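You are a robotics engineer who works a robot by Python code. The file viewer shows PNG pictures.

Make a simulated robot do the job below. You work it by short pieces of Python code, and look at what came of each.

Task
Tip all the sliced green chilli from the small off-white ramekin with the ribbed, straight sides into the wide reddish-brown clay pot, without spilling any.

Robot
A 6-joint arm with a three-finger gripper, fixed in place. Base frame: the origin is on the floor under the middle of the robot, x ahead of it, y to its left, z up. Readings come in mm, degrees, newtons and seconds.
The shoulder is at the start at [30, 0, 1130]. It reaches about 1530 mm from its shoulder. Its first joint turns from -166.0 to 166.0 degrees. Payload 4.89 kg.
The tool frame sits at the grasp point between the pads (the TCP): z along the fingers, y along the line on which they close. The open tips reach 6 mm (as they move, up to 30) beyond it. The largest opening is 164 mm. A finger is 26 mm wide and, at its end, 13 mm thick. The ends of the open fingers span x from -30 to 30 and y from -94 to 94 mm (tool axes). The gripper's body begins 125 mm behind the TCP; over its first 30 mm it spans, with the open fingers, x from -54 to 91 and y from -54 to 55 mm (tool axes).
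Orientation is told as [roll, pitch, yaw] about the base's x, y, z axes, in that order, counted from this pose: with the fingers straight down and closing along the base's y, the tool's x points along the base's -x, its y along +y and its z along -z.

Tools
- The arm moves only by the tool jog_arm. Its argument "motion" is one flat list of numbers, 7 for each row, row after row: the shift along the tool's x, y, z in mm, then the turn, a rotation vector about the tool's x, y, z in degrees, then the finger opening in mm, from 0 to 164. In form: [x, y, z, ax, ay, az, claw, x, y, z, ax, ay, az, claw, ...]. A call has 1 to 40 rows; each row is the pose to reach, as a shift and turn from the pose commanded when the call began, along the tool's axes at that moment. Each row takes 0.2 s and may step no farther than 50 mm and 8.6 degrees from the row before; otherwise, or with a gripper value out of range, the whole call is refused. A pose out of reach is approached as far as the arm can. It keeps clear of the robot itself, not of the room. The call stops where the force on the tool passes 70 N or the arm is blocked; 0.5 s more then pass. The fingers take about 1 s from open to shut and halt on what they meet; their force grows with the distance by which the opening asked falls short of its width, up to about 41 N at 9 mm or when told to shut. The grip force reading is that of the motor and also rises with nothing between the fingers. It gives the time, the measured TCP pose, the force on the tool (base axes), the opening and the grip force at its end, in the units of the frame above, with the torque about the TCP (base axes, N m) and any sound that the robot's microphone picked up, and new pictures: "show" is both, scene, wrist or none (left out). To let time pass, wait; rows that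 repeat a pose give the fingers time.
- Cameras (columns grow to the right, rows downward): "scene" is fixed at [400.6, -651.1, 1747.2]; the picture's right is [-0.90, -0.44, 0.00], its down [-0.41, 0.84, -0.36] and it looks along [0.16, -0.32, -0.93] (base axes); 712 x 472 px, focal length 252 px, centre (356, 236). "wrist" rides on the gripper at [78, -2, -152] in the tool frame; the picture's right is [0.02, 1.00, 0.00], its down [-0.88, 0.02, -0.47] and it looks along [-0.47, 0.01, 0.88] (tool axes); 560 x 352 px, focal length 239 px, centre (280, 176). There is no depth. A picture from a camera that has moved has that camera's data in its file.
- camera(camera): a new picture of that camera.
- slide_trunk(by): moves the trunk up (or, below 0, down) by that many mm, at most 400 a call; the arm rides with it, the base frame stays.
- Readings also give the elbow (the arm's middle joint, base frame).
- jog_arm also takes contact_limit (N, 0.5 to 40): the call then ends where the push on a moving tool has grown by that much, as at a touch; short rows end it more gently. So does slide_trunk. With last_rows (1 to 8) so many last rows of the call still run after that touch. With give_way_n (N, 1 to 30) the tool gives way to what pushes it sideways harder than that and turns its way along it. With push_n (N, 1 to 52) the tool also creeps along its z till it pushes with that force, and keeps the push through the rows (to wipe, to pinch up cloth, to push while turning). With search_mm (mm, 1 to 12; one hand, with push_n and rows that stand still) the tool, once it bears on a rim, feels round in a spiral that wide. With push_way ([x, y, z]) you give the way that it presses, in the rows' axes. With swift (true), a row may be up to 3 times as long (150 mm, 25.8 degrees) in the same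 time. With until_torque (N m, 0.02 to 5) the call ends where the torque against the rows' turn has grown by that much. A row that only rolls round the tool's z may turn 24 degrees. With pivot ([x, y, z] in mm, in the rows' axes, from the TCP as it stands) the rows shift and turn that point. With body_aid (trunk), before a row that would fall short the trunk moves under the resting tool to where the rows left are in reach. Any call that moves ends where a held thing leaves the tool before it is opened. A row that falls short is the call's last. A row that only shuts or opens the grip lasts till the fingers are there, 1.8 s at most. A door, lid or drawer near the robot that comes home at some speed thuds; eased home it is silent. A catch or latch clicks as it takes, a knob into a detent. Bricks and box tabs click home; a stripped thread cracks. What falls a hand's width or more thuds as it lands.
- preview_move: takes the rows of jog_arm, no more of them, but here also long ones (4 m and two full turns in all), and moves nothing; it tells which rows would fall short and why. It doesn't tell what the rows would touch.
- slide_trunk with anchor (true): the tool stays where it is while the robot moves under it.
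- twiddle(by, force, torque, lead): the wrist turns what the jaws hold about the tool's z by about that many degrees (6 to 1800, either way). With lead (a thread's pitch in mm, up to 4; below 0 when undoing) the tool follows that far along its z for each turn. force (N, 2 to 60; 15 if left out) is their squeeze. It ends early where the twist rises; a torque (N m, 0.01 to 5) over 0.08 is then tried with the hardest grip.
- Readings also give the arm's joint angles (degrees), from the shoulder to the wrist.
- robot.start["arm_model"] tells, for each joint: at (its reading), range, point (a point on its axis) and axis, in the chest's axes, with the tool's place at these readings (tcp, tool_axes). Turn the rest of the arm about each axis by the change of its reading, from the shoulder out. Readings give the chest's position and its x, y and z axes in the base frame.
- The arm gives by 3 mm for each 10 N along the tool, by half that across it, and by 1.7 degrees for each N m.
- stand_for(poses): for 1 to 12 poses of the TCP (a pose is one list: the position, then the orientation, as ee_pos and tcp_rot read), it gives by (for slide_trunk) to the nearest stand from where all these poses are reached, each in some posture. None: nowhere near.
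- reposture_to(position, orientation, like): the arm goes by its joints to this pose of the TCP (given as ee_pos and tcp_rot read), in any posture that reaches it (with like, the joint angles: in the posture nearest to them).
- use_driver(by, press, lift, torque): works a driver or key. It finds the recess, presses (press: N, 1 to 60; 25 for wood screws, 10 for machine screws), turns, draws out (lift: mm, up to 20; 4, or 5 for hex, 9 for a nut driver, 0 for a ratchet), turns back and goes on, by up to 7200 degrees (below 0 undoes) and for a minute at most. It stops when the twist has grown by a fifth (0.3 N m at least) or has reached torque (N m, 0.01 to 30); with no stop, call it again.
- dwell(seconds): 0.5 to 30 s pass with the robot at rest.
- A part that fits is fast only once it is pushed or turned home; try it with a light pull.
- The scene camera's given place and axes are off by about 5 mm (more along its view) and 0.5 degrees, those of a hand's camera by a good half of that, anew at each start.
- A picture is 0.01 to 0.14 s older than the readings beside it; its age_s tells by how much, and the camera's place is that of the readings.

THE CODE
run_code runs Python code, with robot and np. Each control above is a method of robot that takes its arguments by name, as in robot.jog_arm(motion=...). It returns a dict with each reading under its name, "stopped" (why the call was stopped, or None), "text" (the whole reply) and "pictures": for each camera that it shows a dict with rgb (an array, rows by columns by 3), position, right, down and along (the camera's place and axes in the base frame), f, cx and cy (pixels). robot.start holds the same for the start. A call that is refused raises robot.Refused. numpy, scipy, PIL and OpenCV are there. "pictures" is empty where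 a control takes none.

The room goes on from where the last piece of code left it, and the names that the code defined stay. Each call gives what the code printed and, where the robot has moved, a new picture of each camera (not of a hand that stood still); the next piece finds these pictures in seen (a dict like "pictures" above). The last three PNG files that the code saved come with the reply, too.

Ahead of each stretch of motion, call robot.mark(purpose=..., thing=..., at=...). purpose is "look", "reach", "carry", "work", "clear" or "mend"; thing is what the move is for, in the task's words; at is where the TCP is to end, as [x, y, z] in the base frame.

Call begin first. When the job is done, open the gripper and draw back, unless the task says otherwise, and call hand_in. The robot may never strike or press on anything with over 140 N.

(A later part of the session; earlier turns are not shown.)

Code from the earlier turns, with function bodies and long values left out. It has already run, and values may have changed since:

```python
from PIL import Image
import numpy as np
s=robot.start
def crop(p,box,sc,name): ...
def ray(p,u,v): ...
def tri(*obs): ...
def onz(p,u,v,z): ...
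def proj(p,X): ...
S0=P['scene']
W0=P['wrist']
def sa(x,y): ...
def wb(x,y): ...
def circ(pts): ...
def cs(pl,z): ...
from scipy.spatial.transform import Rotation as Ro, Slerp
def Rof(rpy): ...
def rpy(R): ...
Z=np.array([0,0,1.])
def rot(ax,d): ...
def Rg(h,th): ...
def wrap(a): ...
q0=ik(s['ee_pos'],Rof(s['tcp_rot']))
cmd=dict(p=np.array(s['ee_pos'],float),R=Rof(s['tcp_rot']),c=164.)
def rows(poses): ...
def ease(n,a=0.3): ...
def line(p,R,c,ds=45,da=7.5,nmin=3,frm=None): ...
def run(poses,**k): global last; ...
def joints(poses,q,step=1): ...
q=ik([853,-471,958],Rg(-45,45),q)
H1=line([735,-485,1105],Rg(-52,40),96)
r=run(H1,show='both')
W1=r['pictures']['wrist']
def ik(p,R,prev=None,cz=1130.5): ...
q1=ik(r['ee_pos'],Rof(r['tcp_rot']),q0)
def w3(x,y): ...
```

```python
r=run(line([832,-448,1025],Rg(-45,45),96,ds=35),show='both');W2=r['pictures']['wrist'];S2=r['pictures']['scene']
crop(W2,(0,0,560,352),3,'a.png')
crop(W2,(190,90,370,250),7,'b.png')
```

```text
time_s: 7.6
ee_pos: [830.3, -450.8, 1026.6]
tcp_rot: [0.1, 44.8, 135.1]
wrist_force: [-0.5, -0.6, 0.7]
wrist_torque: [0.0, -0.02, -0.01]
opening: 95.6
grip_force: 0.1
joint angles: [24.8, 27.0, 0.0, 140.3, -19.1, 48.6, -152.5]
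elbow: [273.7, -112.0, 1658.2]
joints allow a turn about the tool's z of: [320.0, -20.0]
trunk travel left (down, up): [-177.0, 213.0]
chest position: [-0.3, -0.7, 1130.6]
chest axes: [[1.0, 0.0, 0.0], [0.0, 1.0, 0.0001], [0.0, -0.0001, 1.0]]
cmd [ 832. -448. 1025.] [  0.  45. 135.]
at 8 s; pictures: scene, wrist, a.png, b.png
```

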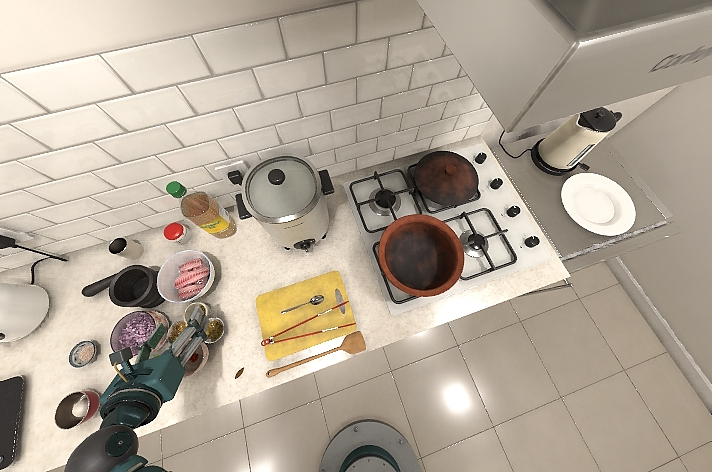

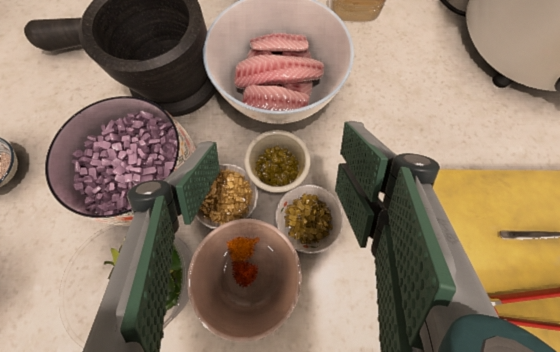

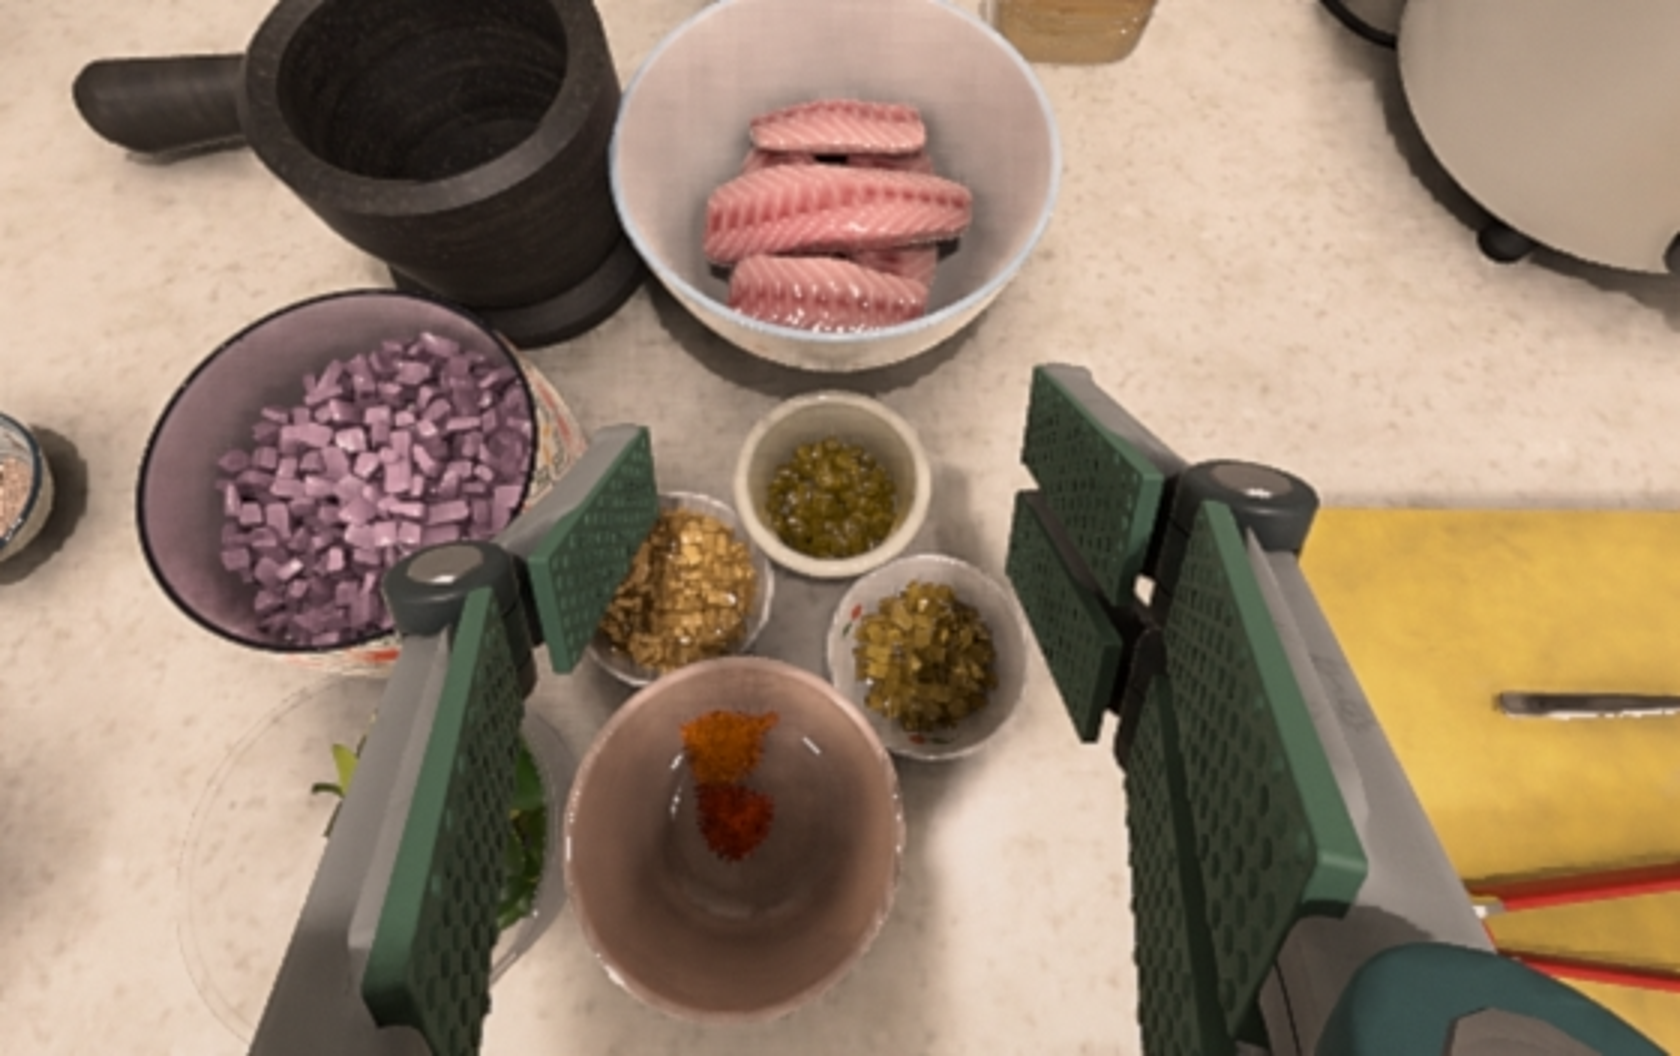

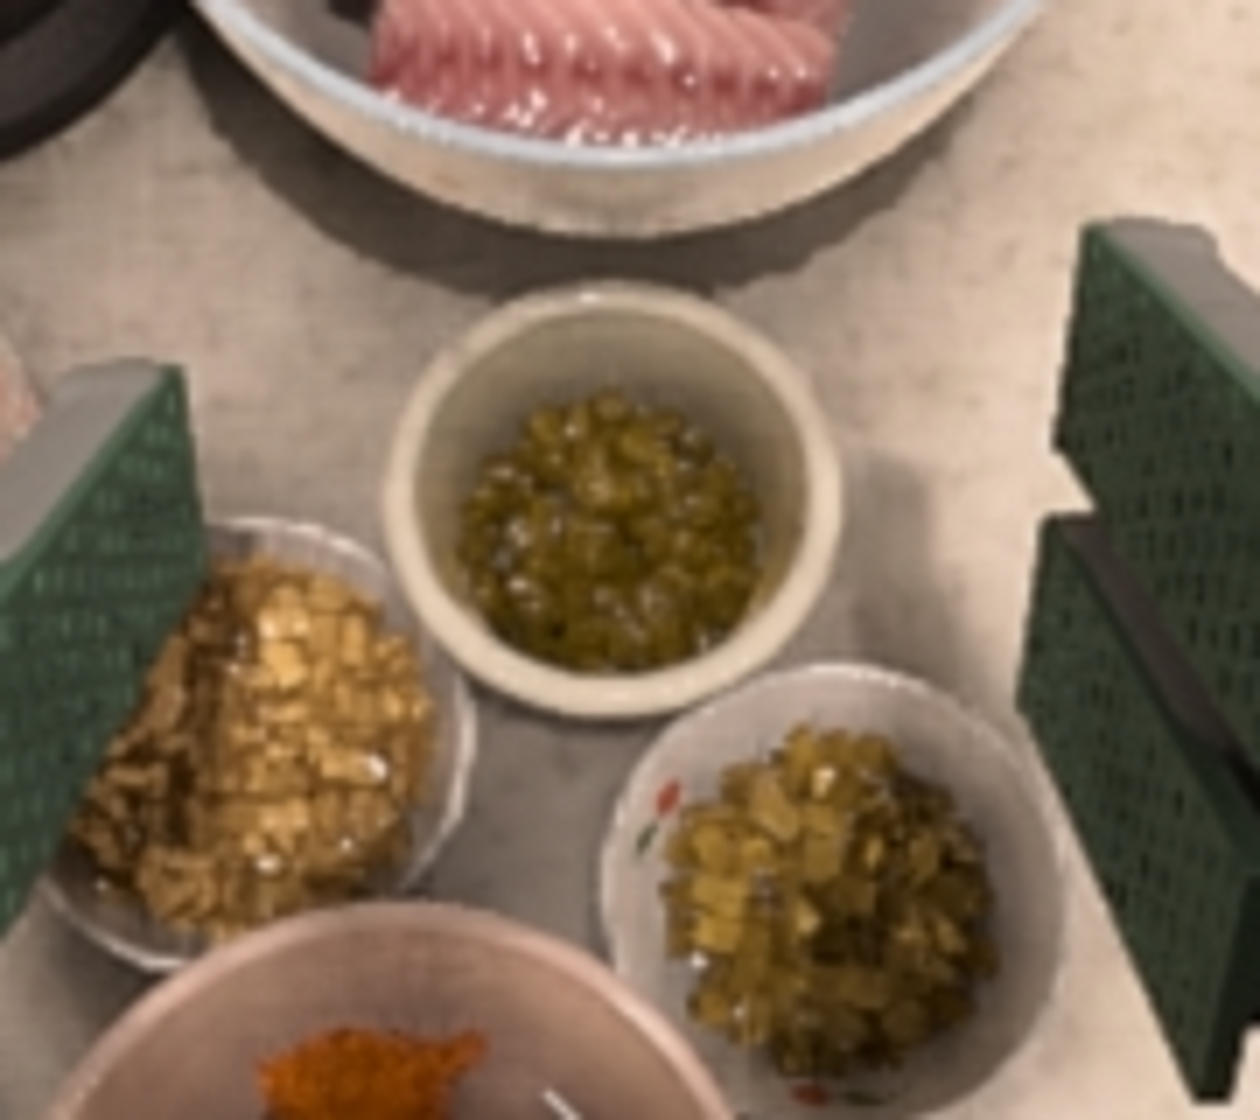

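```python
from scipy.optimize import least_squares
import cv2
def cv(pl,ox,oy,sc): return np.array(pl,float)/sc+[ox,oy]
rim={
'ram':[('W2',cv([(383,500),(420,380),(500,308),(610,281),(720,305),(805,380),(843,500),(810,615),(720,695),(610,720),(500,693),(420,615)],190,90,7)),
 ('W1',cv([(372,360),(400,265),(480,185),(590,158),(690,190),(755,265),(776,350),(750,435),(690,495),(385,425)],135,105,8)),
 ('W0',cv([(222,440),(260,385),(345,362),(425,385),(458,435),(420,490),(335,515),(255,495)],305,275,12)),
 ('S0',cv([(287,330),(310,230),(380,165),(460,143),(535,175),(568,250),(545,340),(480,415),(400,443),(320,410)],160,290,12))],
'A':[('W2',cv([(600,880),(630,770),(720,690),(830,661),(940,690),(1020,755),(1068,880),(1040,1010),(960,1100),(630,1000)],190,90,7)),
 ('W1',cv([(820,470),(920,500),(990,580),(1010,670),(975,780),(900,850),(810,872),(700,840),(620,750),(602,690),(720,495)],135,105,8)),
 ('W0',cv([(298,255),(340,195),(420,175),(505,200),(545,258),(505,315),(420,338),(335,315)],305,275,12)),
 ('S0',cv([(478,520),(505,420),(580,355),(670,331),(745,365),(772,450),(745,550),(680,615),(590,640),(510,600)],160,290,12))],
'B':[('W2',cv([(250,515),(330,528),(390,565),(462,670),(476,740),(455,830),(410,892),(160,970),(90,940),(45,895)],190,90,7)),
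 ('W1',cv([(300,405),(370,420),(200,430),(120,505),(85,590)],135,105,8)),
 ('W0',cv([(480,375),(530,360),(480,485),(545,505),(610,490)],305,275,12)),
 ('S0',cv([(85,560),(120,455),(200,385),(270,365),(388,470),(360,570),(160,665),(105,625)],160,290,12))],
'pink':[('W2',cv([(565,840),(600,725),(680,668),(740,656),(830,685),(885,755),(904,830),(870,940),(800,1003),(730,1019),(640,990),(585,920)],0,0,3)),
 ('W0',cv([(562,380),(620,295),(750,255),(870,280),(915,350),(850,440),(720,478),(610,455)],305,275,12)),
 ('S0',cv([(408,735),(450,630),(545,591),(620,670),(580,780),(480,826)],100,240,6))],
'fish':[('W2',cv([(610,160),(640,70),(710,0),(960,0),(1030,70),(1062,160),(1030,245),(940,320),(835,341),(730,320),(640,245)],0,0,3)),
 ('W1',cv([(405,205),(440,105),(520,45),(590,33),(680,58),(740,120),(762,190),(730,275),(660,328),(585,343),(500,330),(430,275)],0,0,3)),
 ('W0',cv([(105,455),(150,395),(240,371),(335,390),(381,440),(335,503),(240,526),(145,508)],270,260,6)),
 ('S0',cv([(341,260),(400,120),(545,59),(668,190),(600,320),(450,379)],100,240,6))]}
cams=dict(W0=W0,W1=W1,W2=W2,S0=S0)
pts=[[('S0',100+836/6,240+798/6),('W0',270+561/6,260+31/6),('W1',848/3,860/3)],
 [('S0',340+960/5,130+560/5),('W0',24.5,24)],[('S0',340+683/5,130+553/5),('W0',98,115)],[('S0',340+553/5,130+198/5),('W0',26,199)],
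 [('S0',317,299.5),('W0',278.5,245),('W1',1378/3,521/3)]]
sift=cv2.SIFT_create(contrastThreshold=0.015)
def feat(p):
    g=cv2.resize(cv2.cvtColor(p['rgb'],cv2.COLOR_RGB2GRAY),None,fx=2,fy=2,interpolation=cv2.INTER_CUBIC)
    k,d=sift.detectAndCompute(g,None);return (np.array([x.pt for x in k])+0.25)/2,d
k1,d1=feat(W1);k2,d2=feat(W2);n=0
for m,m2 in cv2.BFMatcher().knnMatch(d1,d2,k=2):
    a,b=k1[m.queryIdx],k2[m.trainIdx]
    if m.distance<0.6*m2.distance and np.linalg.norm(a-b)>5:
        X,e=tri((W1,*a),(W2,*b))
        if e[0]<2 and 880<X[2]<1100 and n<60: pts.append([('W1',*a),('W2',*b)]);n+=1
print(n)
def adj(p,e):
    B=np.c_[p['right'],p['down'],p['along']];B2=B@Ro.from_rotvec(np.radians(e[3:])).as_matrix()
    return dict(p,position=p['position']+B@e[:3],right=B2[:,0],down=B2[:,1],along=B2[:,2])
names=list(rim)
x0=np.r_[np.zeros(12),[857,-472,948,35,791,-455,933,37,875,-408,925,37,800,-370,960,50,943,-556,981,82],np.concatenate([tri(*[(cams[c],u,v) for c,u,v in o])[0] for o in pts])]
def res(x):
    C={k:adj(v,x[:6] if k[0]=='W' else x[6:12]) for k,v in cams.items()}
    out=[x[:12]/np.array([2,2,3,.25,.25,.25,4,4,7,.45,.45,.45])*0.5]
    for i,nm in enumerate(names):
        c=x[12+4*i:16+4*i]
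        for cn,pl in rim[nm]:
            p=C[cn];D=p['along']+np.outer((pl[:,0]-p['cx'])/p['f'],p['right'])+np.outer((pl[:,1]-p['cy'])/p['f'],p['down'])
            t=(c[2]-p['position'][2])/D[:,2];X=p['position']+D*t[:,None]
            out.append((np.linalg.norm(X[:,:2]-c[:2],axis=1)-c[3])*p['f']/t-0.3)
    for i,o in enumerate(pts):
        X=x[32+3*i:35+3*i]
        for c,u,v in o: out.append(proj(C[c],X)[0]-[u,v])
    return np.concatenate(out)
so=least_squares(res,x0,loss='soft_l1',f_scale=0.6);x=so.x
np.set_printoptions(precision=2,suppress=True,linewidth=160)
print(x[:6],x[6:12],np.std(so.fun))
sd=np.sqrt(np.diag(np.linalg.inv(so.jac.T@so.jac)))*0.5
for i,nm in enumerate(names): print(nm,x[12+4*i:16+4*i],sd[12+4*i:16+4*i])
print(x[32:].reshape(-1,3)[:5]); print(np.sort(x[32:].reshape(-1,3)[:,2]))
eW,eS=x[:6].copy(),x[6:12].copy()
# finger corners in the tool frame
Wc=adj(W2,eW);Rt=Rof(r['tcp_rot']);pt=np.array(r['ee_pos'])
for nm,(u,v),y in [('s tip up',(648,427),-47.8),('s tip lo',(660,515),-47.8),('s base up',(548,560),-47.8),('s base lo',(570,670),-47.8),('d1 tip up',(1034,367),47.8),('d1 tip lo',(1021,460),47.8),('d2 tip up',(1016,493),47.8),('d2 tip lo',(1005,570),47.8),('d2 base lo',(1082,740),47.8),('d1 base up',(1145,480),47.8)]:
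  for cam in (W2,Wc):
    o,d=ray(cam,u/3,v/3);o=Rt.T@(o-pt);d=Rt.T@d;print(nm,o+d*(y-o[1])/d[1],end=' ')
  print()
```

```text
60
[-2.59 -0.88  3.28  0.12  0.16  0.75] [-1.96  3.27  8.05 -0.4  -0.19  0.13] 0.393086418075499
ram [ 860.42 -476.61  944.42   35.14] [1.23 1.62 2.82 0.2 ]
A [ 794.69 -458.86  930.54   35.38] [1.06 1.44 2.75 0.18]
B [ 875.   -410.17  932.47   35.76] [1.36 1.6  2.88 0.25]
pink [ 800.14 -376.7   961.99   48.36] [1.12 1.5  2.7  0.29]
fish [ 941.41 -558.65  980.49   80.13] [1.42 1.92 2.82 0.36]
[[  659.66  -393.7    912.03]
 [   -4.63 -1156.23   936.53]
 [  164.24 -1078.44   936.9 ]
 [  338.94 -1252.93  1008.79]
 [  553.29  -675.69   930.63]]
[ 860.04  907.53  907.79  910.37  911.29  912.03  912.17  912.31  912.53  912.98  913.36  930.63  932.48  932.48  933.81  936.53  936.9   939.15  939.43
  944.09  944.09  950.11  951.91  952.12  952.52  952.57  952.57  952.82  953.07  953.16  953.27  953.44  953.5   953.58  953.58  953.68  953.68  953.77
  954.13  954.3   954.56  955.14  955.55  955.78  955.89  955.92  956.31  956.56  956.56  956.57  956.64  956.84  957.42  957.42  957.47  957.66  957.7
  957.92  958.98  959.    959.46  961.34  963.24  964.15 1008.79]
s tip up [ 13.49 -47.8   17.9 ] s tip up [ 15.94 -47.8   15.21] 
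s tip lo [-12.32 -47.8   19.94] s tip lo [ -8.41 -47.8   16.33] 
s base up [ 15.89 -47.8  -51.06] s base up [ 18.82 -47.8  -52.31] 
s base lo [ -7.  -47.8 -51.1] s base lo [ -2.52 -47.8  -52.79] 
d1 tip up [29.31 47.8  22.29] d1 tip up [26.89 47.8  30.74] 
d1 tip lo [ 4.89 47.8  21.45] d1 tip lo [ 1.32 47.8  30.86] 
d2 tip up [-4.69 47.8  21.49] d2 tip up [-8.77 47.8  31.28] 
d2 tip lo [-28.53  47.8   20.93] d2 tip lo [-34.1   47.8   31.67] 
d2 base lo [-23.92  47.8  -49.34] d2 base lo [-30.65  47.8  -40.48] 
d1 base up [ 31.33  47.8  -49.39] d1 base up [ 28.22  47.8  -41.9 ]
at 8 s; pictures: none, as the robot has not moved
```

```python
def tile(items,name):
    ims=[Image.fromarray(p['rgb']).crop(b).resize(((b[2]-b[0])*sc,(b[3]-b[1])*sc),Image.BICUBIC) for p,b,sc in items]
    o=Image.new('RGB',(sum(i.width for i in ims),max(i.height for i in ims)));xx=0
    for i in ims:o.paste(i,(xx,0));xx+=i.width
    o.save(name)
tile([(W0,(130,120,190,220),10),(W0,(370,120,430,220),10)],'a.png')
tile([(W1,(180,110,240,210),10),(W1,(320,110,380,210),10)],'b.png')
tile([(W2,(180,110,240,210),10),(W2,(320,110,380,210),10)],'c.png')
```

```text
at 8 s; pictures: a.png, b.png, c.png
```

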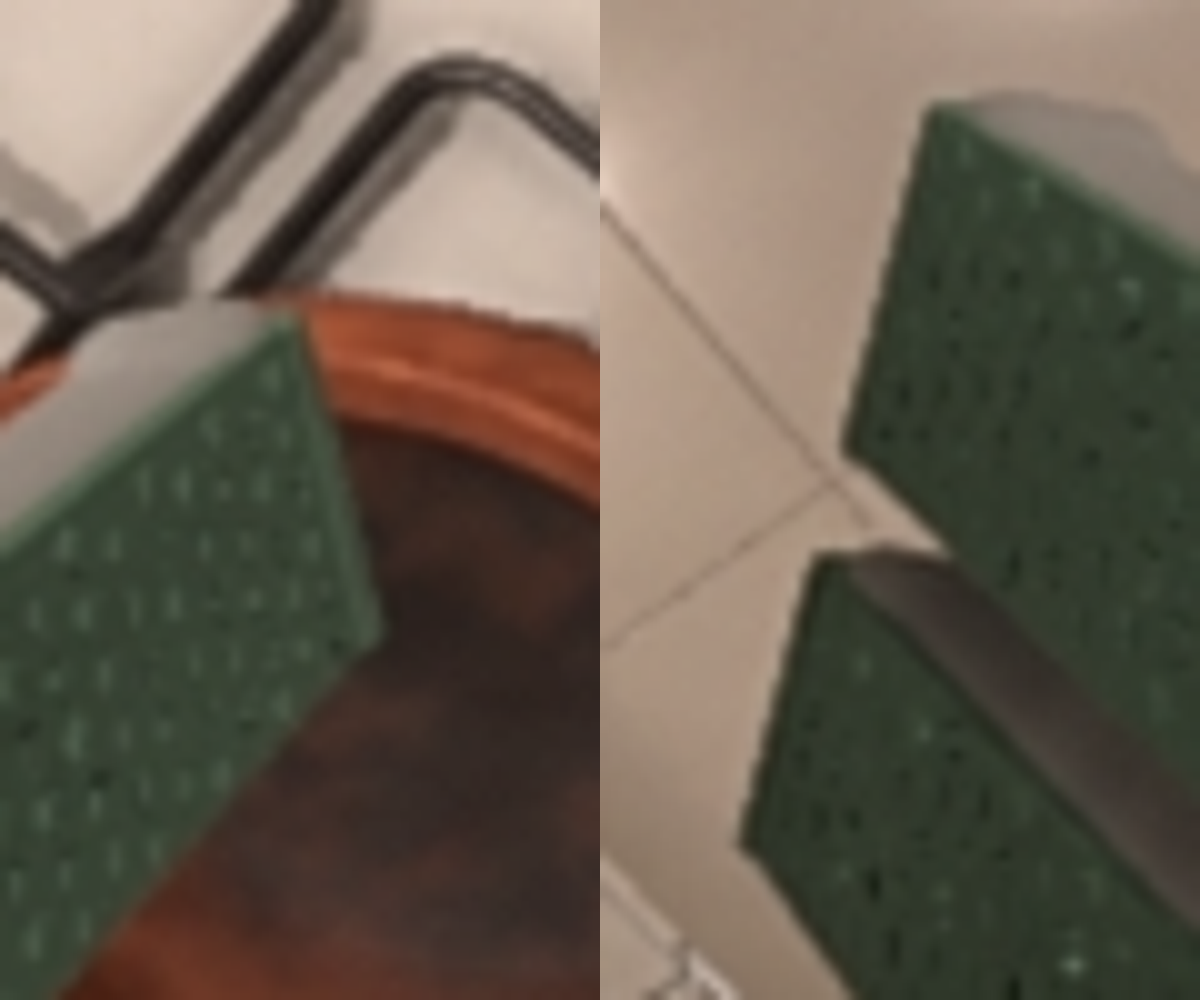

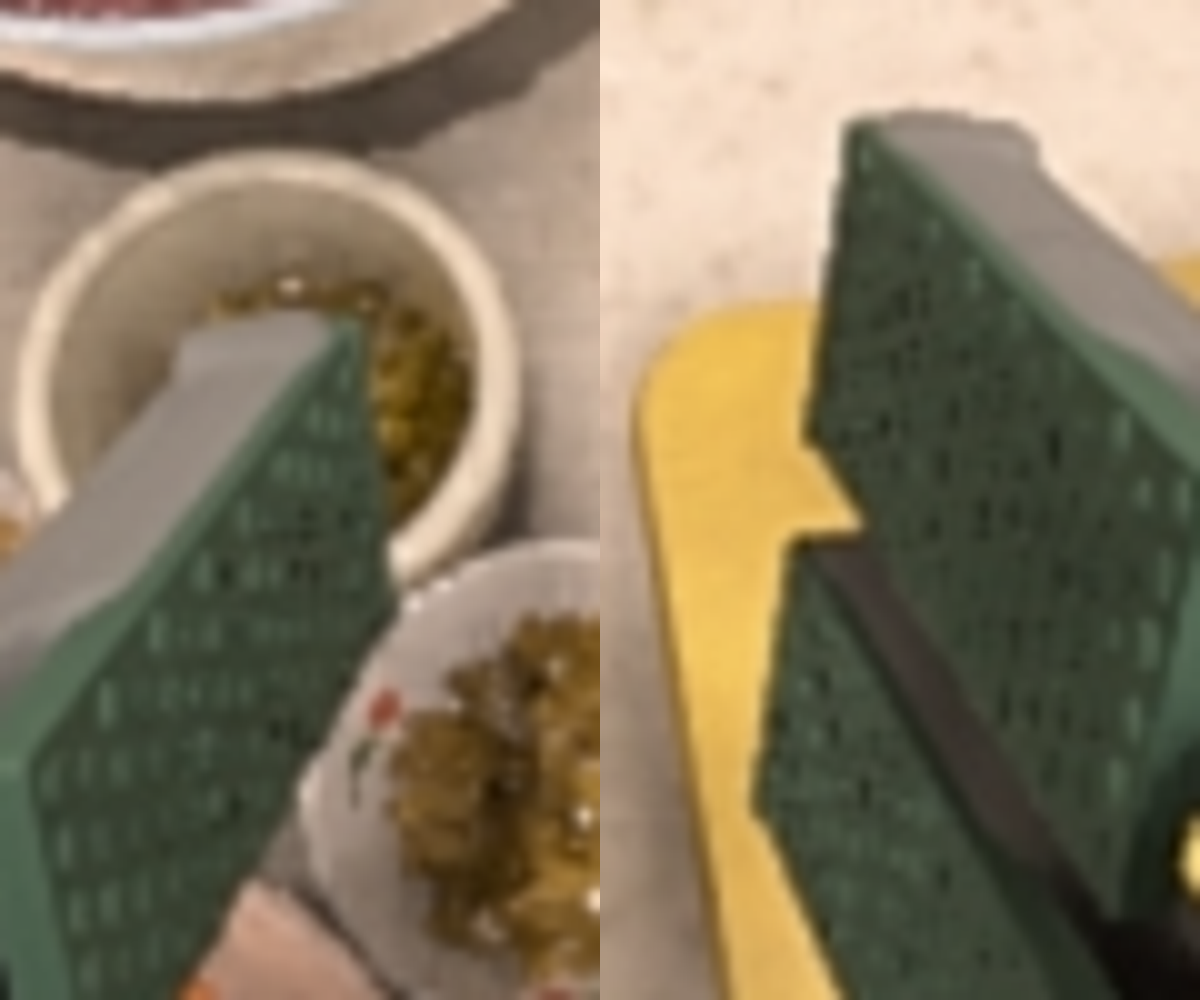

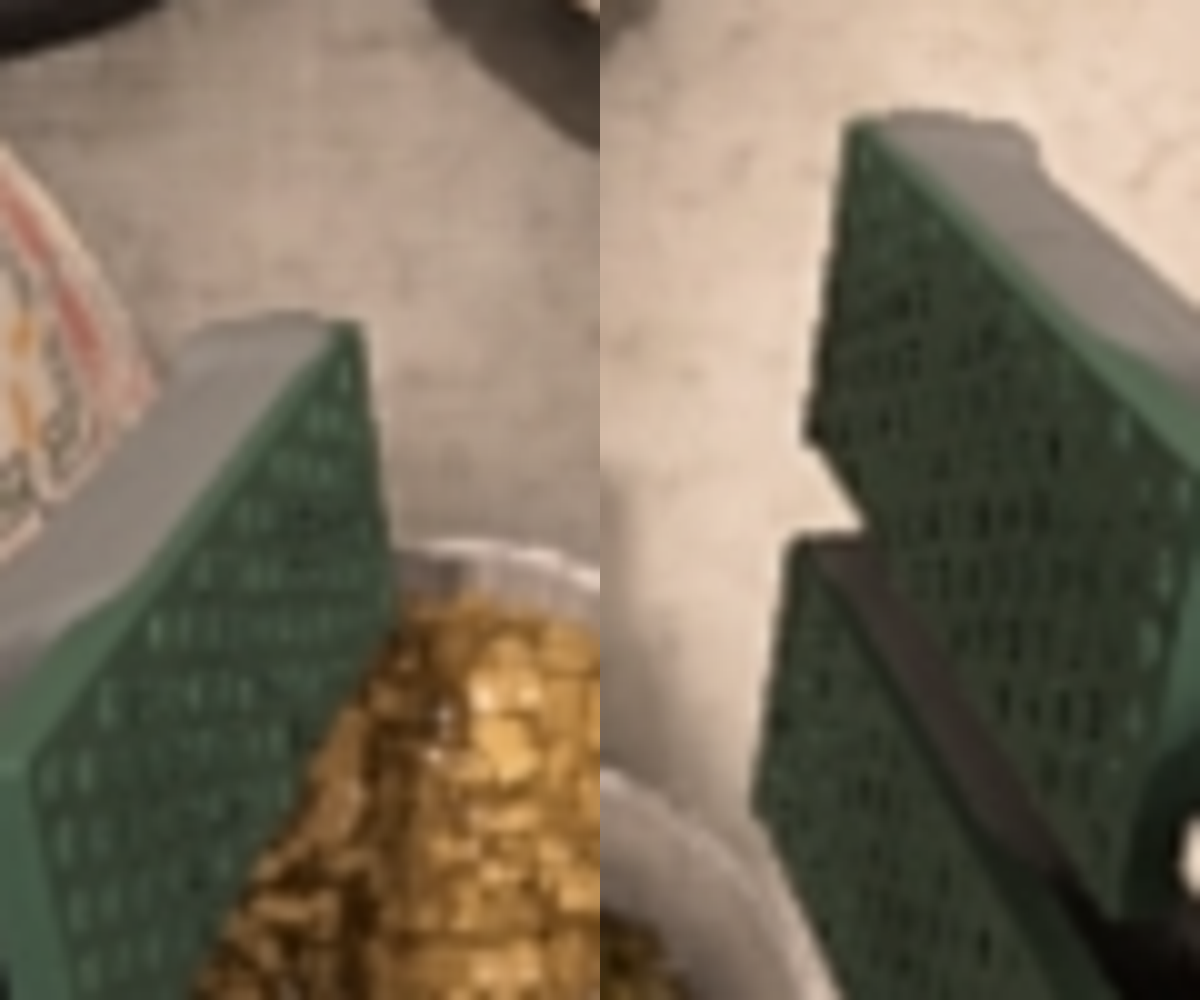

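```python
F0=np.r_[cv([(300,313),(388,640)],130,120,10),cv([(328,103),(238,453),(213,555),(138,847)],370,120,10)]
F2=np.r_[cv([(362,322),(400,605)],180,110,10),cv([(245,120),(202,442),(186,540),(150,812)],320,110,10)]
p2,R2=np.array(r['ee_pos']),Rof(r['tcp_rot']);p0_,R0_=np.array(s['ee_pos']),Rof(s['tcp_rot'])
def fres(e,f):
    w,sp,z0,z2,dy=f
    out=[]
    for cam,p,R,F,y,z in((W0,p0_,R0_,F0,81.85+dy,z0),(W2,p2,R2,F2,47.8+dy,z2)):
        X=np.array([[w,-y,z],[-w,-y,z],[sp+w,y,z],[sp-w,y,z],[-sp+w,y,z],[-sp-w,y,z]])
        out.append((proj(adj(cam,e),p+X@R.T)-F).ravel())
    out.append([(w-12.7)/1,(sp-17)/1,(z0-5.5)/3,dy/1.5])
    return np.concatenate(out)
sf=least_squares(lambda x:np.r_[fres(x[:6],x[6:]),x[:6]/np.array([2.5,2.5,3,.3,.3,.3])*0.4],np.r_[np.zeros(6),12.7,17,6,22,0]);print(sf.x,sf.fun)
so2=least_squares(lambda x:np.r_[res(x[:-5]),1.5*fres(x[:6],x[-5:])],np.r_[x,sf.x[6:]],loss='soft_l1',f_scale=0.8);x2=so2.x
print(x2[:6],x2[6:12],x2[-5:],np.std(so2.fun))
for i,nm in enumerate(names): print(nm,x2[12+4*i:16+4*i])
print(x2[32:-5].reshape(-1,3)[:5]); print(np.sort(x2[32:-5].reshape(-1,3)[:,2])[:14])
eW,eS=x2[:6].copy(),x2[6:12].copy()
G={nm:x2[12+4*i:16+4*i] for i,nm in enumerate(names)}
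for h in(-35,-45,-55):
    Rr=Rg(h,0);print(h,{k:np.r_[(G[k][:3]-G['ram'][:3])@Rr] for k in G if k!='ram'})
```

```text
[ 0.48  0.03  3.6   0.22 -0.01  0.43 12.67 16.86  4.98 22.34 -0.29] [ 1.08  0.09 -0.22 -0.65  0.4   0.63  0.22  0.19 -0.05  0.39 -0.18 -0.07 -0.41 -0.18 -0.64  1.46  0.05 -0.65 -0.22 -0.48 -0.   -0.46 -0.26 -0.33 -0.03 -0.14
 -0.17 -0.2   0.08  0.    0.48  0.3  -0.01  0.57]
[ 0.15 -0.01  2.8   0.16  0.03  0.76] [-2.59  4.31  8.73 -0.38 -0.11  0.12] [12.77 16.9   4.31 21.35 -0.34] 0.444642100331932
ram [ 857.89 -477.17  946.26   34.96]
A [ 792.5  -459.5   932.37   35.21]
B [ 872.43 -411.14  934.35   35.55]
pink [ 797.96 -377.93  963.71   48.05]
fish [ 938.48 -558.73  982.3    79.76]
[[  657.9   -394.58   914.06]
 [   -5.11 -1155.82   936.71]
 [  164.08 -1077.31   937.83]
 [  338.45 -1251.17  1010.58]
 [  552.26  -675.09   932.42]]
[868.84 906.88 909.89 912.05 912.54 912.61 912.64 913.22 913.73 914.06 916.7  930.88 930.88 932.42]
-35 {'A': array([-63.7 ,  23.03,  13.89]), 'B': array([-25.97, -62.43,  11.92]), 'pink': array([-106.01,  -46.92,  -17.44]), 'fish': array([112.8 ,  20.58, -36.04])}
-45 {'A': array([-58.73,  33.74,  13.89]), 'B': array([-36.41, -56.98,  11.92]), 'pink': array([-112.55,  -27.8 ,  -17.44]), 'fish': array([114.66,   0.68, -36.04])}
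-55 {'A': array([-51.98,  43.42,  13.89]), 'B': array([-45.75, -49.79,  11.92]), 'pink': array([-115.67,   -7.83,  -17.44]), 'fish': array([113.04, -19.24, -36.04])}
at 8 s; pictures: none, as the robot has not moved
```

```python
Sc=adj(S0,eS);W0c=adj(W0,eW)
potS=[(340+x/5,130+y/5) for x,y in [(191,615),(260,465),(400,420),(560,490),(621,630),(560,780),(430,833),(260,770)]]
potW=[(x/4,100+y/4) for x,y in [(893,450),(840,555),(720,594),(600,575),(520,530),(680,222),(780,265)]]
potI=[(340+x/5,130+y/5) for x,y in [(227,620),(400,461),(590,630),(420,800),(280,505),(535,515),(530,755),(275,740)]]
for z in(1030,1040,1050,1060): print(z,circ([onz(Sc,u,v,z) for u,v in potS])[:2],circ([onz(W0c,u,v,z) for u,v in potW])[:2],circ([onz(Sc,u,v,z) for u,v in potI])[:2])
print('cooker handle',tri((Sc,326,182),(W0c,163,327)))
for z in(1120,1150,1180):print('cooker',z,circ([onz(Sc,u/2,v/2,z) for u,v in[(484,380),(560,310),(645,375),(565,446),(505,330),(625,420)]])[:2])
# hood: lower left edge meets the wall
n_=np.array([np.cos(np.radians(-45.3)),np.sin(np.radians(-45.3)),0]);t_=np.cross(Z,n_)
wall=onz(Sc,481,135,910)@n_;print('wall',wall,'front',onz(Sc,570,276,910)@n_)
o,d=ray(Sc,507,132);hp=o+d*(wall-o@n_)/(d@n_);print('hood back corner',hp,hp@t_)
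o,d=ray(Sc,578,43);hq=o+d*(hp@t_-o@t_)/(d@t_);print('hood front corner',hq,hq@n_)
q2=ik([855,-474,957],Rg(-45,45),q1)
def Rp(h,psi,phi):
    b=np.array([np.cos(np.radians(h+psi)),np.sin(np.radians(h+psi)),0]);return rot(np.cross(Z,b),phi)@Rg(h,45)
for psi in(0,15,25):
  for h in(-110,-130,-150,-170):
    q=ik([340,-900,1130],Rg(h,45),q2);Q=[]
    for f in range(0,141,10): q=ik([340,-915,1120],Rp(h,psi,f),q);Q.append(q)
    print(psi,h,Q[0].round(),Q[-1].round(),np.abs(Q)[:,4].max().round(),'w0',(np.array([340,-915,1120])-297*Rp(h,psi,0)[:,2]).round(),'w1',(np.array([340,-915,1120])-297*Rp(h,psi,140)[:,2]).round())
```

```text
1030 (array([ 326.1, -921.6]), np.float64(125.4)) (array([ 342.9, -927.9]), np.float64(127.4)) (array([ 323.5, -917.8]), np.float64(103.6))
1040 (array([ 327.2, -917.7]), np.float64(123.6)) (array([ 335.8, -922.2]), np.float64(124.5)) (array([ 324.6, -914. ]), np.float64(102.2))
1050 (array([ 328.3, -913.9]), np.float64(121.8)) (array([ 328.6, -916.6]), np.float64(121.6)) (array([ 325.7, -910.2]), np.float64(100.7))
1060 (array([ 329.4, -910. ]), np.float64(120.0)) (array([ 321.5, -911. ]), np.float64(118.7)) (array([ 326.8, -906.5]), np.float64(99.2))
cooker handle (array([ 655.8, -968.1, 1113.7]), [0.5, 0.5])
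cooker 1120 (array([ 757.5, -897.9]), np.float64(114.0))
cooker 1150 (array([ 740.2, -885.8]), np.float64(108.4))
cooker 1180 (array([ 723. , -873.7]), np.float64(102.9))
wall 1291.8353682064226 front 676.8931534421228
hood back corner [  170.65 -1648.57   877.29] -1038.2969329652944
hood front corner [  164.08 -1641.93  1241.16] 1282.4926517354904
0 -110 [  62.   27.  127.  -37.   62. -122.] [ 80.  80. 105. 100. 150. -81.] 150.0 w0 [ 412. -718. 1330.] w1 [  239. -1193.  1094.]
0 -130 [  59.   32.  123.  -43.   76. -104.] [ 84.  70. 116.  97. 134. -85.] 134.0 w0 [ 475. -754. 1330.] w1 [  150. -1142.  1094.]
0 -150 [ 59.  38. 119. -45.  91. -89.] [ 87.  61. 126.  96. 117. -87.] 117.0 w0 [ 522. -810. 1330.] w1 [   84. -1063.  1094.]
0 -170 [ 60.  45. 114. -43. 104. -75.] [ 89.  54. 135.  95.  99. -89.] 104.0 w0 [ 547. -879. 1330.] w1 [  49. -966. 1094.]
code7:6: RuntimeWarning: invalid value encountered in arccos
  j2=al-np.arccos((L1**2+D**2-L2**2)/(2*L1*D))
15 -110 [  62.   27.  127.  -37.   62. -122.] [ 74.  nan  nan 121. 168. -50.] 169.0 w0 [ 412. -718. 1330.] w1 [  369. -1209.  1090.]
15 -130 [  59.   32.  123.  -43.   76. -104.] [ 79.  83. 102. 103. 154. -68.] 154.0 w0 [ 475. -754. 1330.] w1 [  267. -1201.  1090.]
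15 -150 [ 59.  38. 119. -45.  91. -89.] [ 83.  73. 113.  99. 138. -74.] 138.0 w0 [ 522. -810. 1330.] w1 [  173. -1159.  1090.]
15 -170 [ 60.  45. 114. -43. 104. -75.] [ 86.  64. 123.  97. 122. -77.] 122.0 w0 [ 547. -879. 1330.] w1 [  100. -1087.  1090.]
25 -110 [  62.   27.  127.  -37.   62. -122.] [  70.   nan   nan   21.  188. -143.] 188.0 w0 [ 412. -718. 1330.] w1 [  453. -1187.  1081.]
25 -130 [  59.   32.  123.  -43.   76. -104.] [ 75.  nan  nan 121. 166. -44.] 167.0 w0 [ 475. -754. 1330.] w1 [  353. -1209.  1081.]
25 -150 [ 59.  38. 119. -45.  91. -89.] [ 80.  82. 104. 106. 151. -60.] 152.0 w0 [ 522. -810. 1330.] w1 [  252. -1196.  1081.]
25 -170 [ 60.  45. 114. -43. 104. -75.] [ 83.  72. 116. 101. 136. -66.] 136.0 w0 [ 547. -879. 1330.] w1 [  161. -1149.  1081.]
at 8 s; pictures: none, as the robot has not moved
```

```python
for psi in(-10,-15,-20,-25):
  for h in(-125,-135,-145):
    q=ik([340,-900,1130],Rg(h,45),q2);Q=[]
    for f in range(0,141,10): q=ik([340,-910,1120],Rp(h,psi,f),q);Q.append(q)
    print(psi,h,Q[0].round(),Q[-1].round(),np.abs(Q)[:,4].max().round(),'w1',(np.array([340,-910,1120])-297*Rp(h,psi,140)[:,2]).round())
RG=Rg(-45,45)
C=G['ram'][:3]+[0,0,9.4]
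PG=C-3*RG[:,2]   # tips (about 25 beyond the TCP) end 22 mm past the ramekin's axis
print(PG)
robot.mark(purpose="reach",thing="small off-white ribbed ramekin of sliced green chilli",at=[float(v) for v in PG])
r=run(line(PG-24*RG[:,2]+2*RG[:,0],RG,86,ds=18),show='both');W3=r['pictures']['wrist'];r3=r
crop(W3,(190,80,370,240),7,'b.png')
```

```text
-10 -125 [  60.   31.  124.  -42.   73. -108.] [ 86.  64. 123.  96. 124. -93.] 124.0 w1 [  107. -1092.  1092.]
-10 -135 [  59.   34.  123.  -44.   80. -100.] [ 87.  60. 127.  96. 115. -94.] 115.0 w1 [   79. -1048.  1092.]
-10 -145 [ 59.  37. 120. -45.  87. -93.] [ 88.  56. 132.  96. 106. -95.] 106.0 w1 [   59. -1001.  1092.]
-15 -125 [  60.   31.  124.  -42.   73. -108.] [ 87.  61. 127.  97. 116. -97.] 117.0 w1 [   83. -1055.  1090.]
-15 -135 [  59.   34.  123.  -44.   80. -100.] [ 88.  57. 131.  96. 108. -98.] 108.0 w1 [   61. -1008.  1090.]
-15 -145 [ 59.  37. 120. -45.  87. -93.] [ 89.  54. 136.  96.  98. -99.] 98.0 w1 [  49. -958. 1090.]
-20 -125 [  60.   31.  124.  -42.   73. -108.] [  88.   58.  131.   97.  109. -101.] 109.0 w1 [   64. -1015.  1086.]
-20 -135 [  59.   34.  123.  -44.   80. -100.] [  89.   54.  135.   97.  100. -102.] 100.0 w1 [  50. -966. 1086.]
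-20 -145 [ 59.  37. 120. -45.  87. -93.] [  89.   51.  140.   97.   90. -103.] 90.0 w1 [  45. -915. 1086.]
-25 -125 [  60.   31.  124.  -42.   73. -108.] [  89.   55.  135.   98.  101. -104.] 101.0 w1 [  52. -974. 1081.]
-25 -135 [  59.   34.  123.  -44.   80. -100.] [  89.   52.  139.   97.   91. -106.] 92.0 w1 [  46. -923. 1081.]
-25 -145 [ 59.  37. 120. -45.  87. -93.] [  89.   49.  143.   98.   81. -107.] 87.0 w1 [  48. -871. 1081.]
[ 856.39 -475.67  957.79]
time_s: 9.1
ee_pos: [845.2, -466.7, 976.3]
tcp_rot: [0.1, 45.3, 135.0]
wrist_force: [-0.3, -0.2, 0.0]
wrist_torque: [-0.01, -0.01, 0.0]
opening: 86.3
grip_force: 0.1
joint angles: [25.5, 32.6, 0.0, 144.3, -18.7, 48.1, -153.3]
elbow: [317.1, -135.0, 1629.5]
joints allow a turn about the tool's z of: [320.0, -20.0]
trunk travel left (down, up): [-177.0, 213.0]
chest position: [-0.3, -0.6, 1130.6]
chest axes: [[1.0, 0.0, 0.0], [0.0, 1.0, 0.0], [0.0, 0.0, 1.0]]
cmd [ 845.39 -464.67  976.17] [  0.  45. 135.]
at 9 s; pictures: scene, wrist, b.png
```

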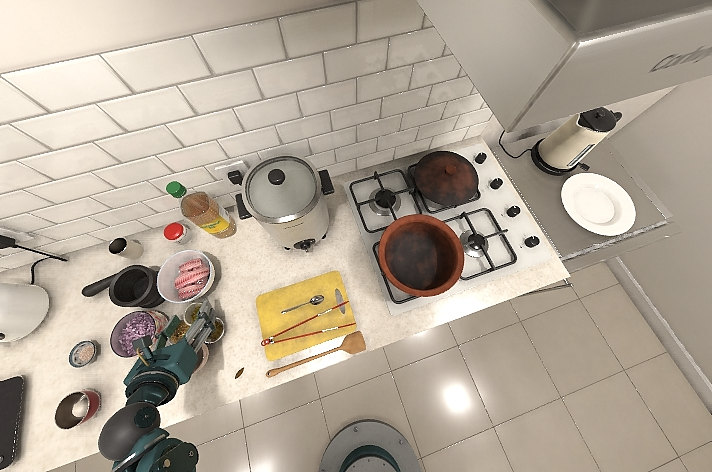

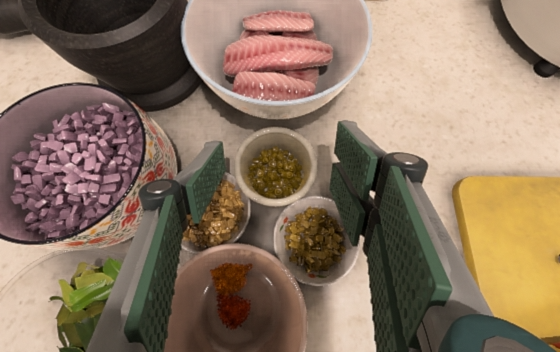

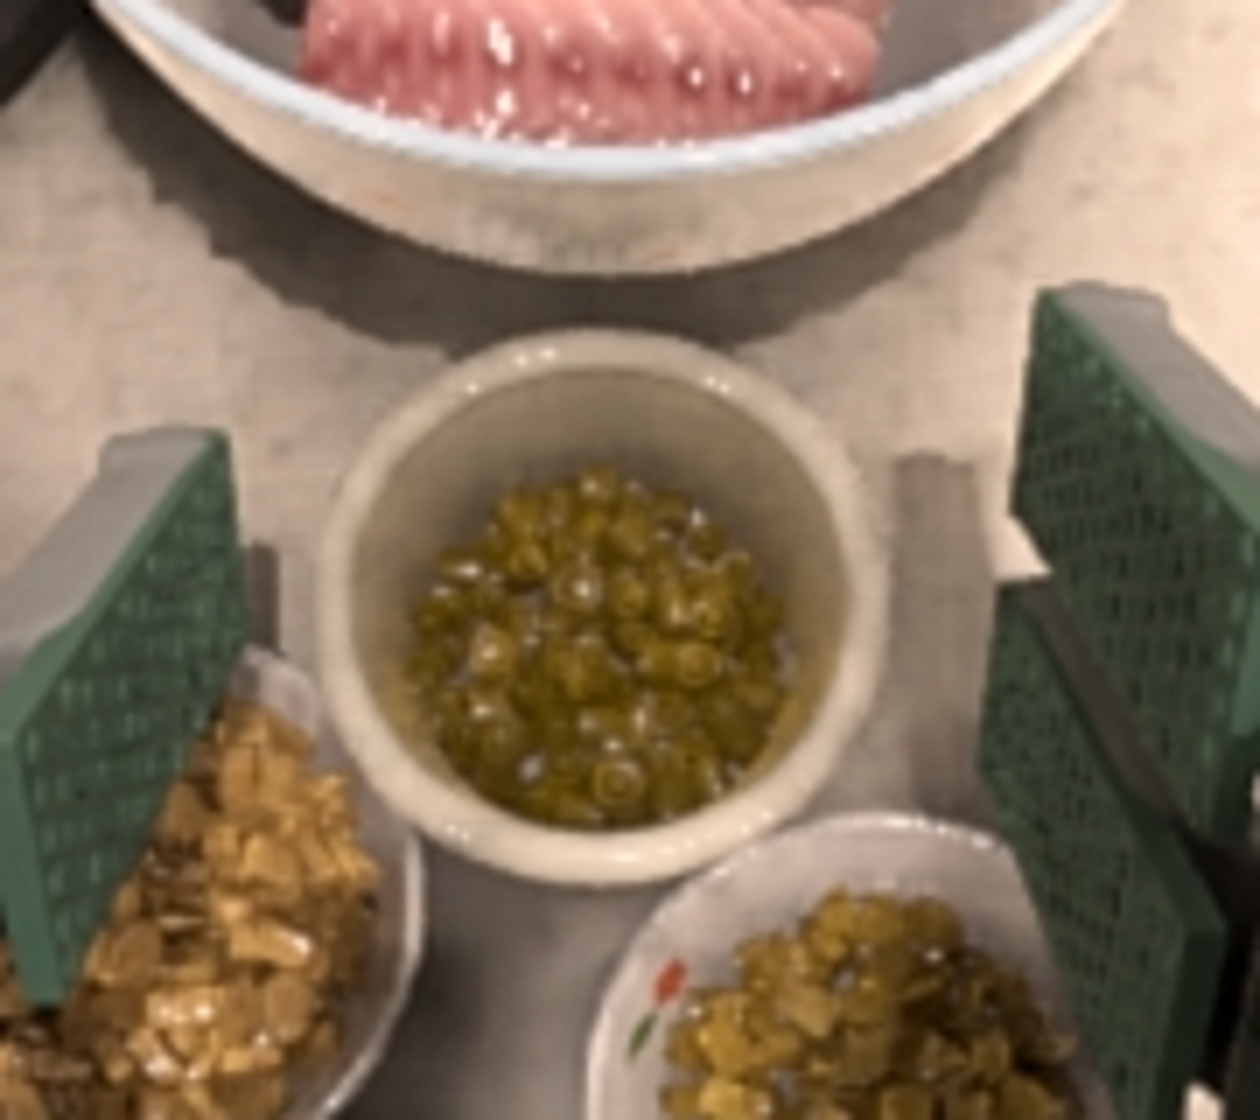

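```python
cams['W3']=W3
rim['ram'].append(('W3',cv([(314,605),(345,480),(410,395),(500,342),(605,325),(710,343),(800,400),(862,485),(890,600),(865,720),(800,808),(710,868),(600,890),(495,868),(400,803),(338,715)],190,80,7)))
rim['A'].append(('W3',cv([(585,1080),(605,990),(660,905),(760,835),(870,811),(950,820),(1000,838)],190,80,7)))
rim['A'].append(('W3',cv([(318,286),(293,276.5),(345,275)],0,0,1)))
rim['B'].append(('W3',cv([(255,645),(300,672),(418,830),(427,900),(415,985),(380,1060),(335,1115)],190,80,7)))
rim['fish'].append(('W3',cv([(110,0),(250,92),(420,160),(610,183),(800,160),(970,92),(1115,0)],190,80,7)))
so2=least_squares(lambda x:np.r_[res(x[:-5]),1.5*fres(x[:6],x[-5:])],x2,loss='soft_l1',f_scale=0.8);x3=so2.x
print(x3[:6],x3[6:12],x3[-5:],np.std(so2.fun))
G={nm:x3[12+4*i:16+4*i] for i,nm in enumerate(names)};print(G)
eW,eS=x3[:6].copy(),x3[6:12].copy()
p3,R3=np.array(r3['ee_pos']),Rof(r3['tcp_rot'])
W3c=adj(W3,eW)
for nm,(u,v),y in [('s up',(228,430),-42.8),('s lo',(252,635),-42.8),('d1 up',(1037,290),42.8),('d2 lo',(976,770),42.8)]:
    o,d=ray(W3c,190+u/7,80+v/7);o=R3.T@(o-p3);d=R3.T@d;print(nm,o+d*(y-o[1])/d[1])
an=np.radians(np.arange(0,360,1))
def ring(c): return np.c_[c[0]+c[3]*np.cos(an),c[1]+c[3]*np.sin(an),np.full(len(an),c[2])]
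def clear(p,R):
    print('ram centre in tool',(G['ram'][:3]-p)@R)
    for nm,y0,y1 in(('A',32,58),('B',-58,-32),('pink',-80,80)):
        X=(ring(G[nm])-p)@R;X=X[(X[:,1]>y0)&(X[:,1]<y1)];print(nm,X[X[:,0].argmax()])
clear(p3,R3);clear(PG,RG)
im=cv2.resize(W3['rgb'],None,fx=3,fy=3,interpolation=cv2.INTER_CUBIC)
for k in G:
    for u,v in proj(W3c,ring(G[k]))[::6]: cv2.circle(im,(int(u*3),int(v*3)),1,(255,0,0),-1)
Image.fromarray(im).save('a.png')
```

```text
[ 0.85 -0.7   4.07  0.16 -0.15  0.7 ] [-0.63  4.42  8.76 -0.28 -0.19  0.13] [12.78 16.89  5.79 22.87 -0.31] 0.5247361593355799
{'ram': array([ 860.42, -477.94,  942.53,   35.35]), 'A': array([ 793.92, -459.91,  929.2 ,   35.7 ]), 'B': array([ 874.9 , -411.25,  930.44,   35.75]), 'pink': array([ 798.65, -378.41,  961.  ,   48.43]), 'fish': array([ 941.33, -559.79,  979.01,   80.65])}
s up [ 15.56 -42.8   20.8 ]
s lo [ -9.09 -42.8   21.63]
d1 up [28.9  42.8  29.65]
d2 lo [-31.04  42.8   29.59]
ram centre in tool [-10.85  -2.88  37.04]
A [-37.26  32.03  29.36]
B [-20.32 -57.8   44.56]
pink [-43.88 -29.47 -22.64]
ram centre in tool [-7.64 -1.25 13.93]
A [-34.09  33.03   6.33]
B [-17.03 -57.4   21.64]
pink [-40.98 -27.95 -45.53]
at 9 s; pictures: a.png
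```

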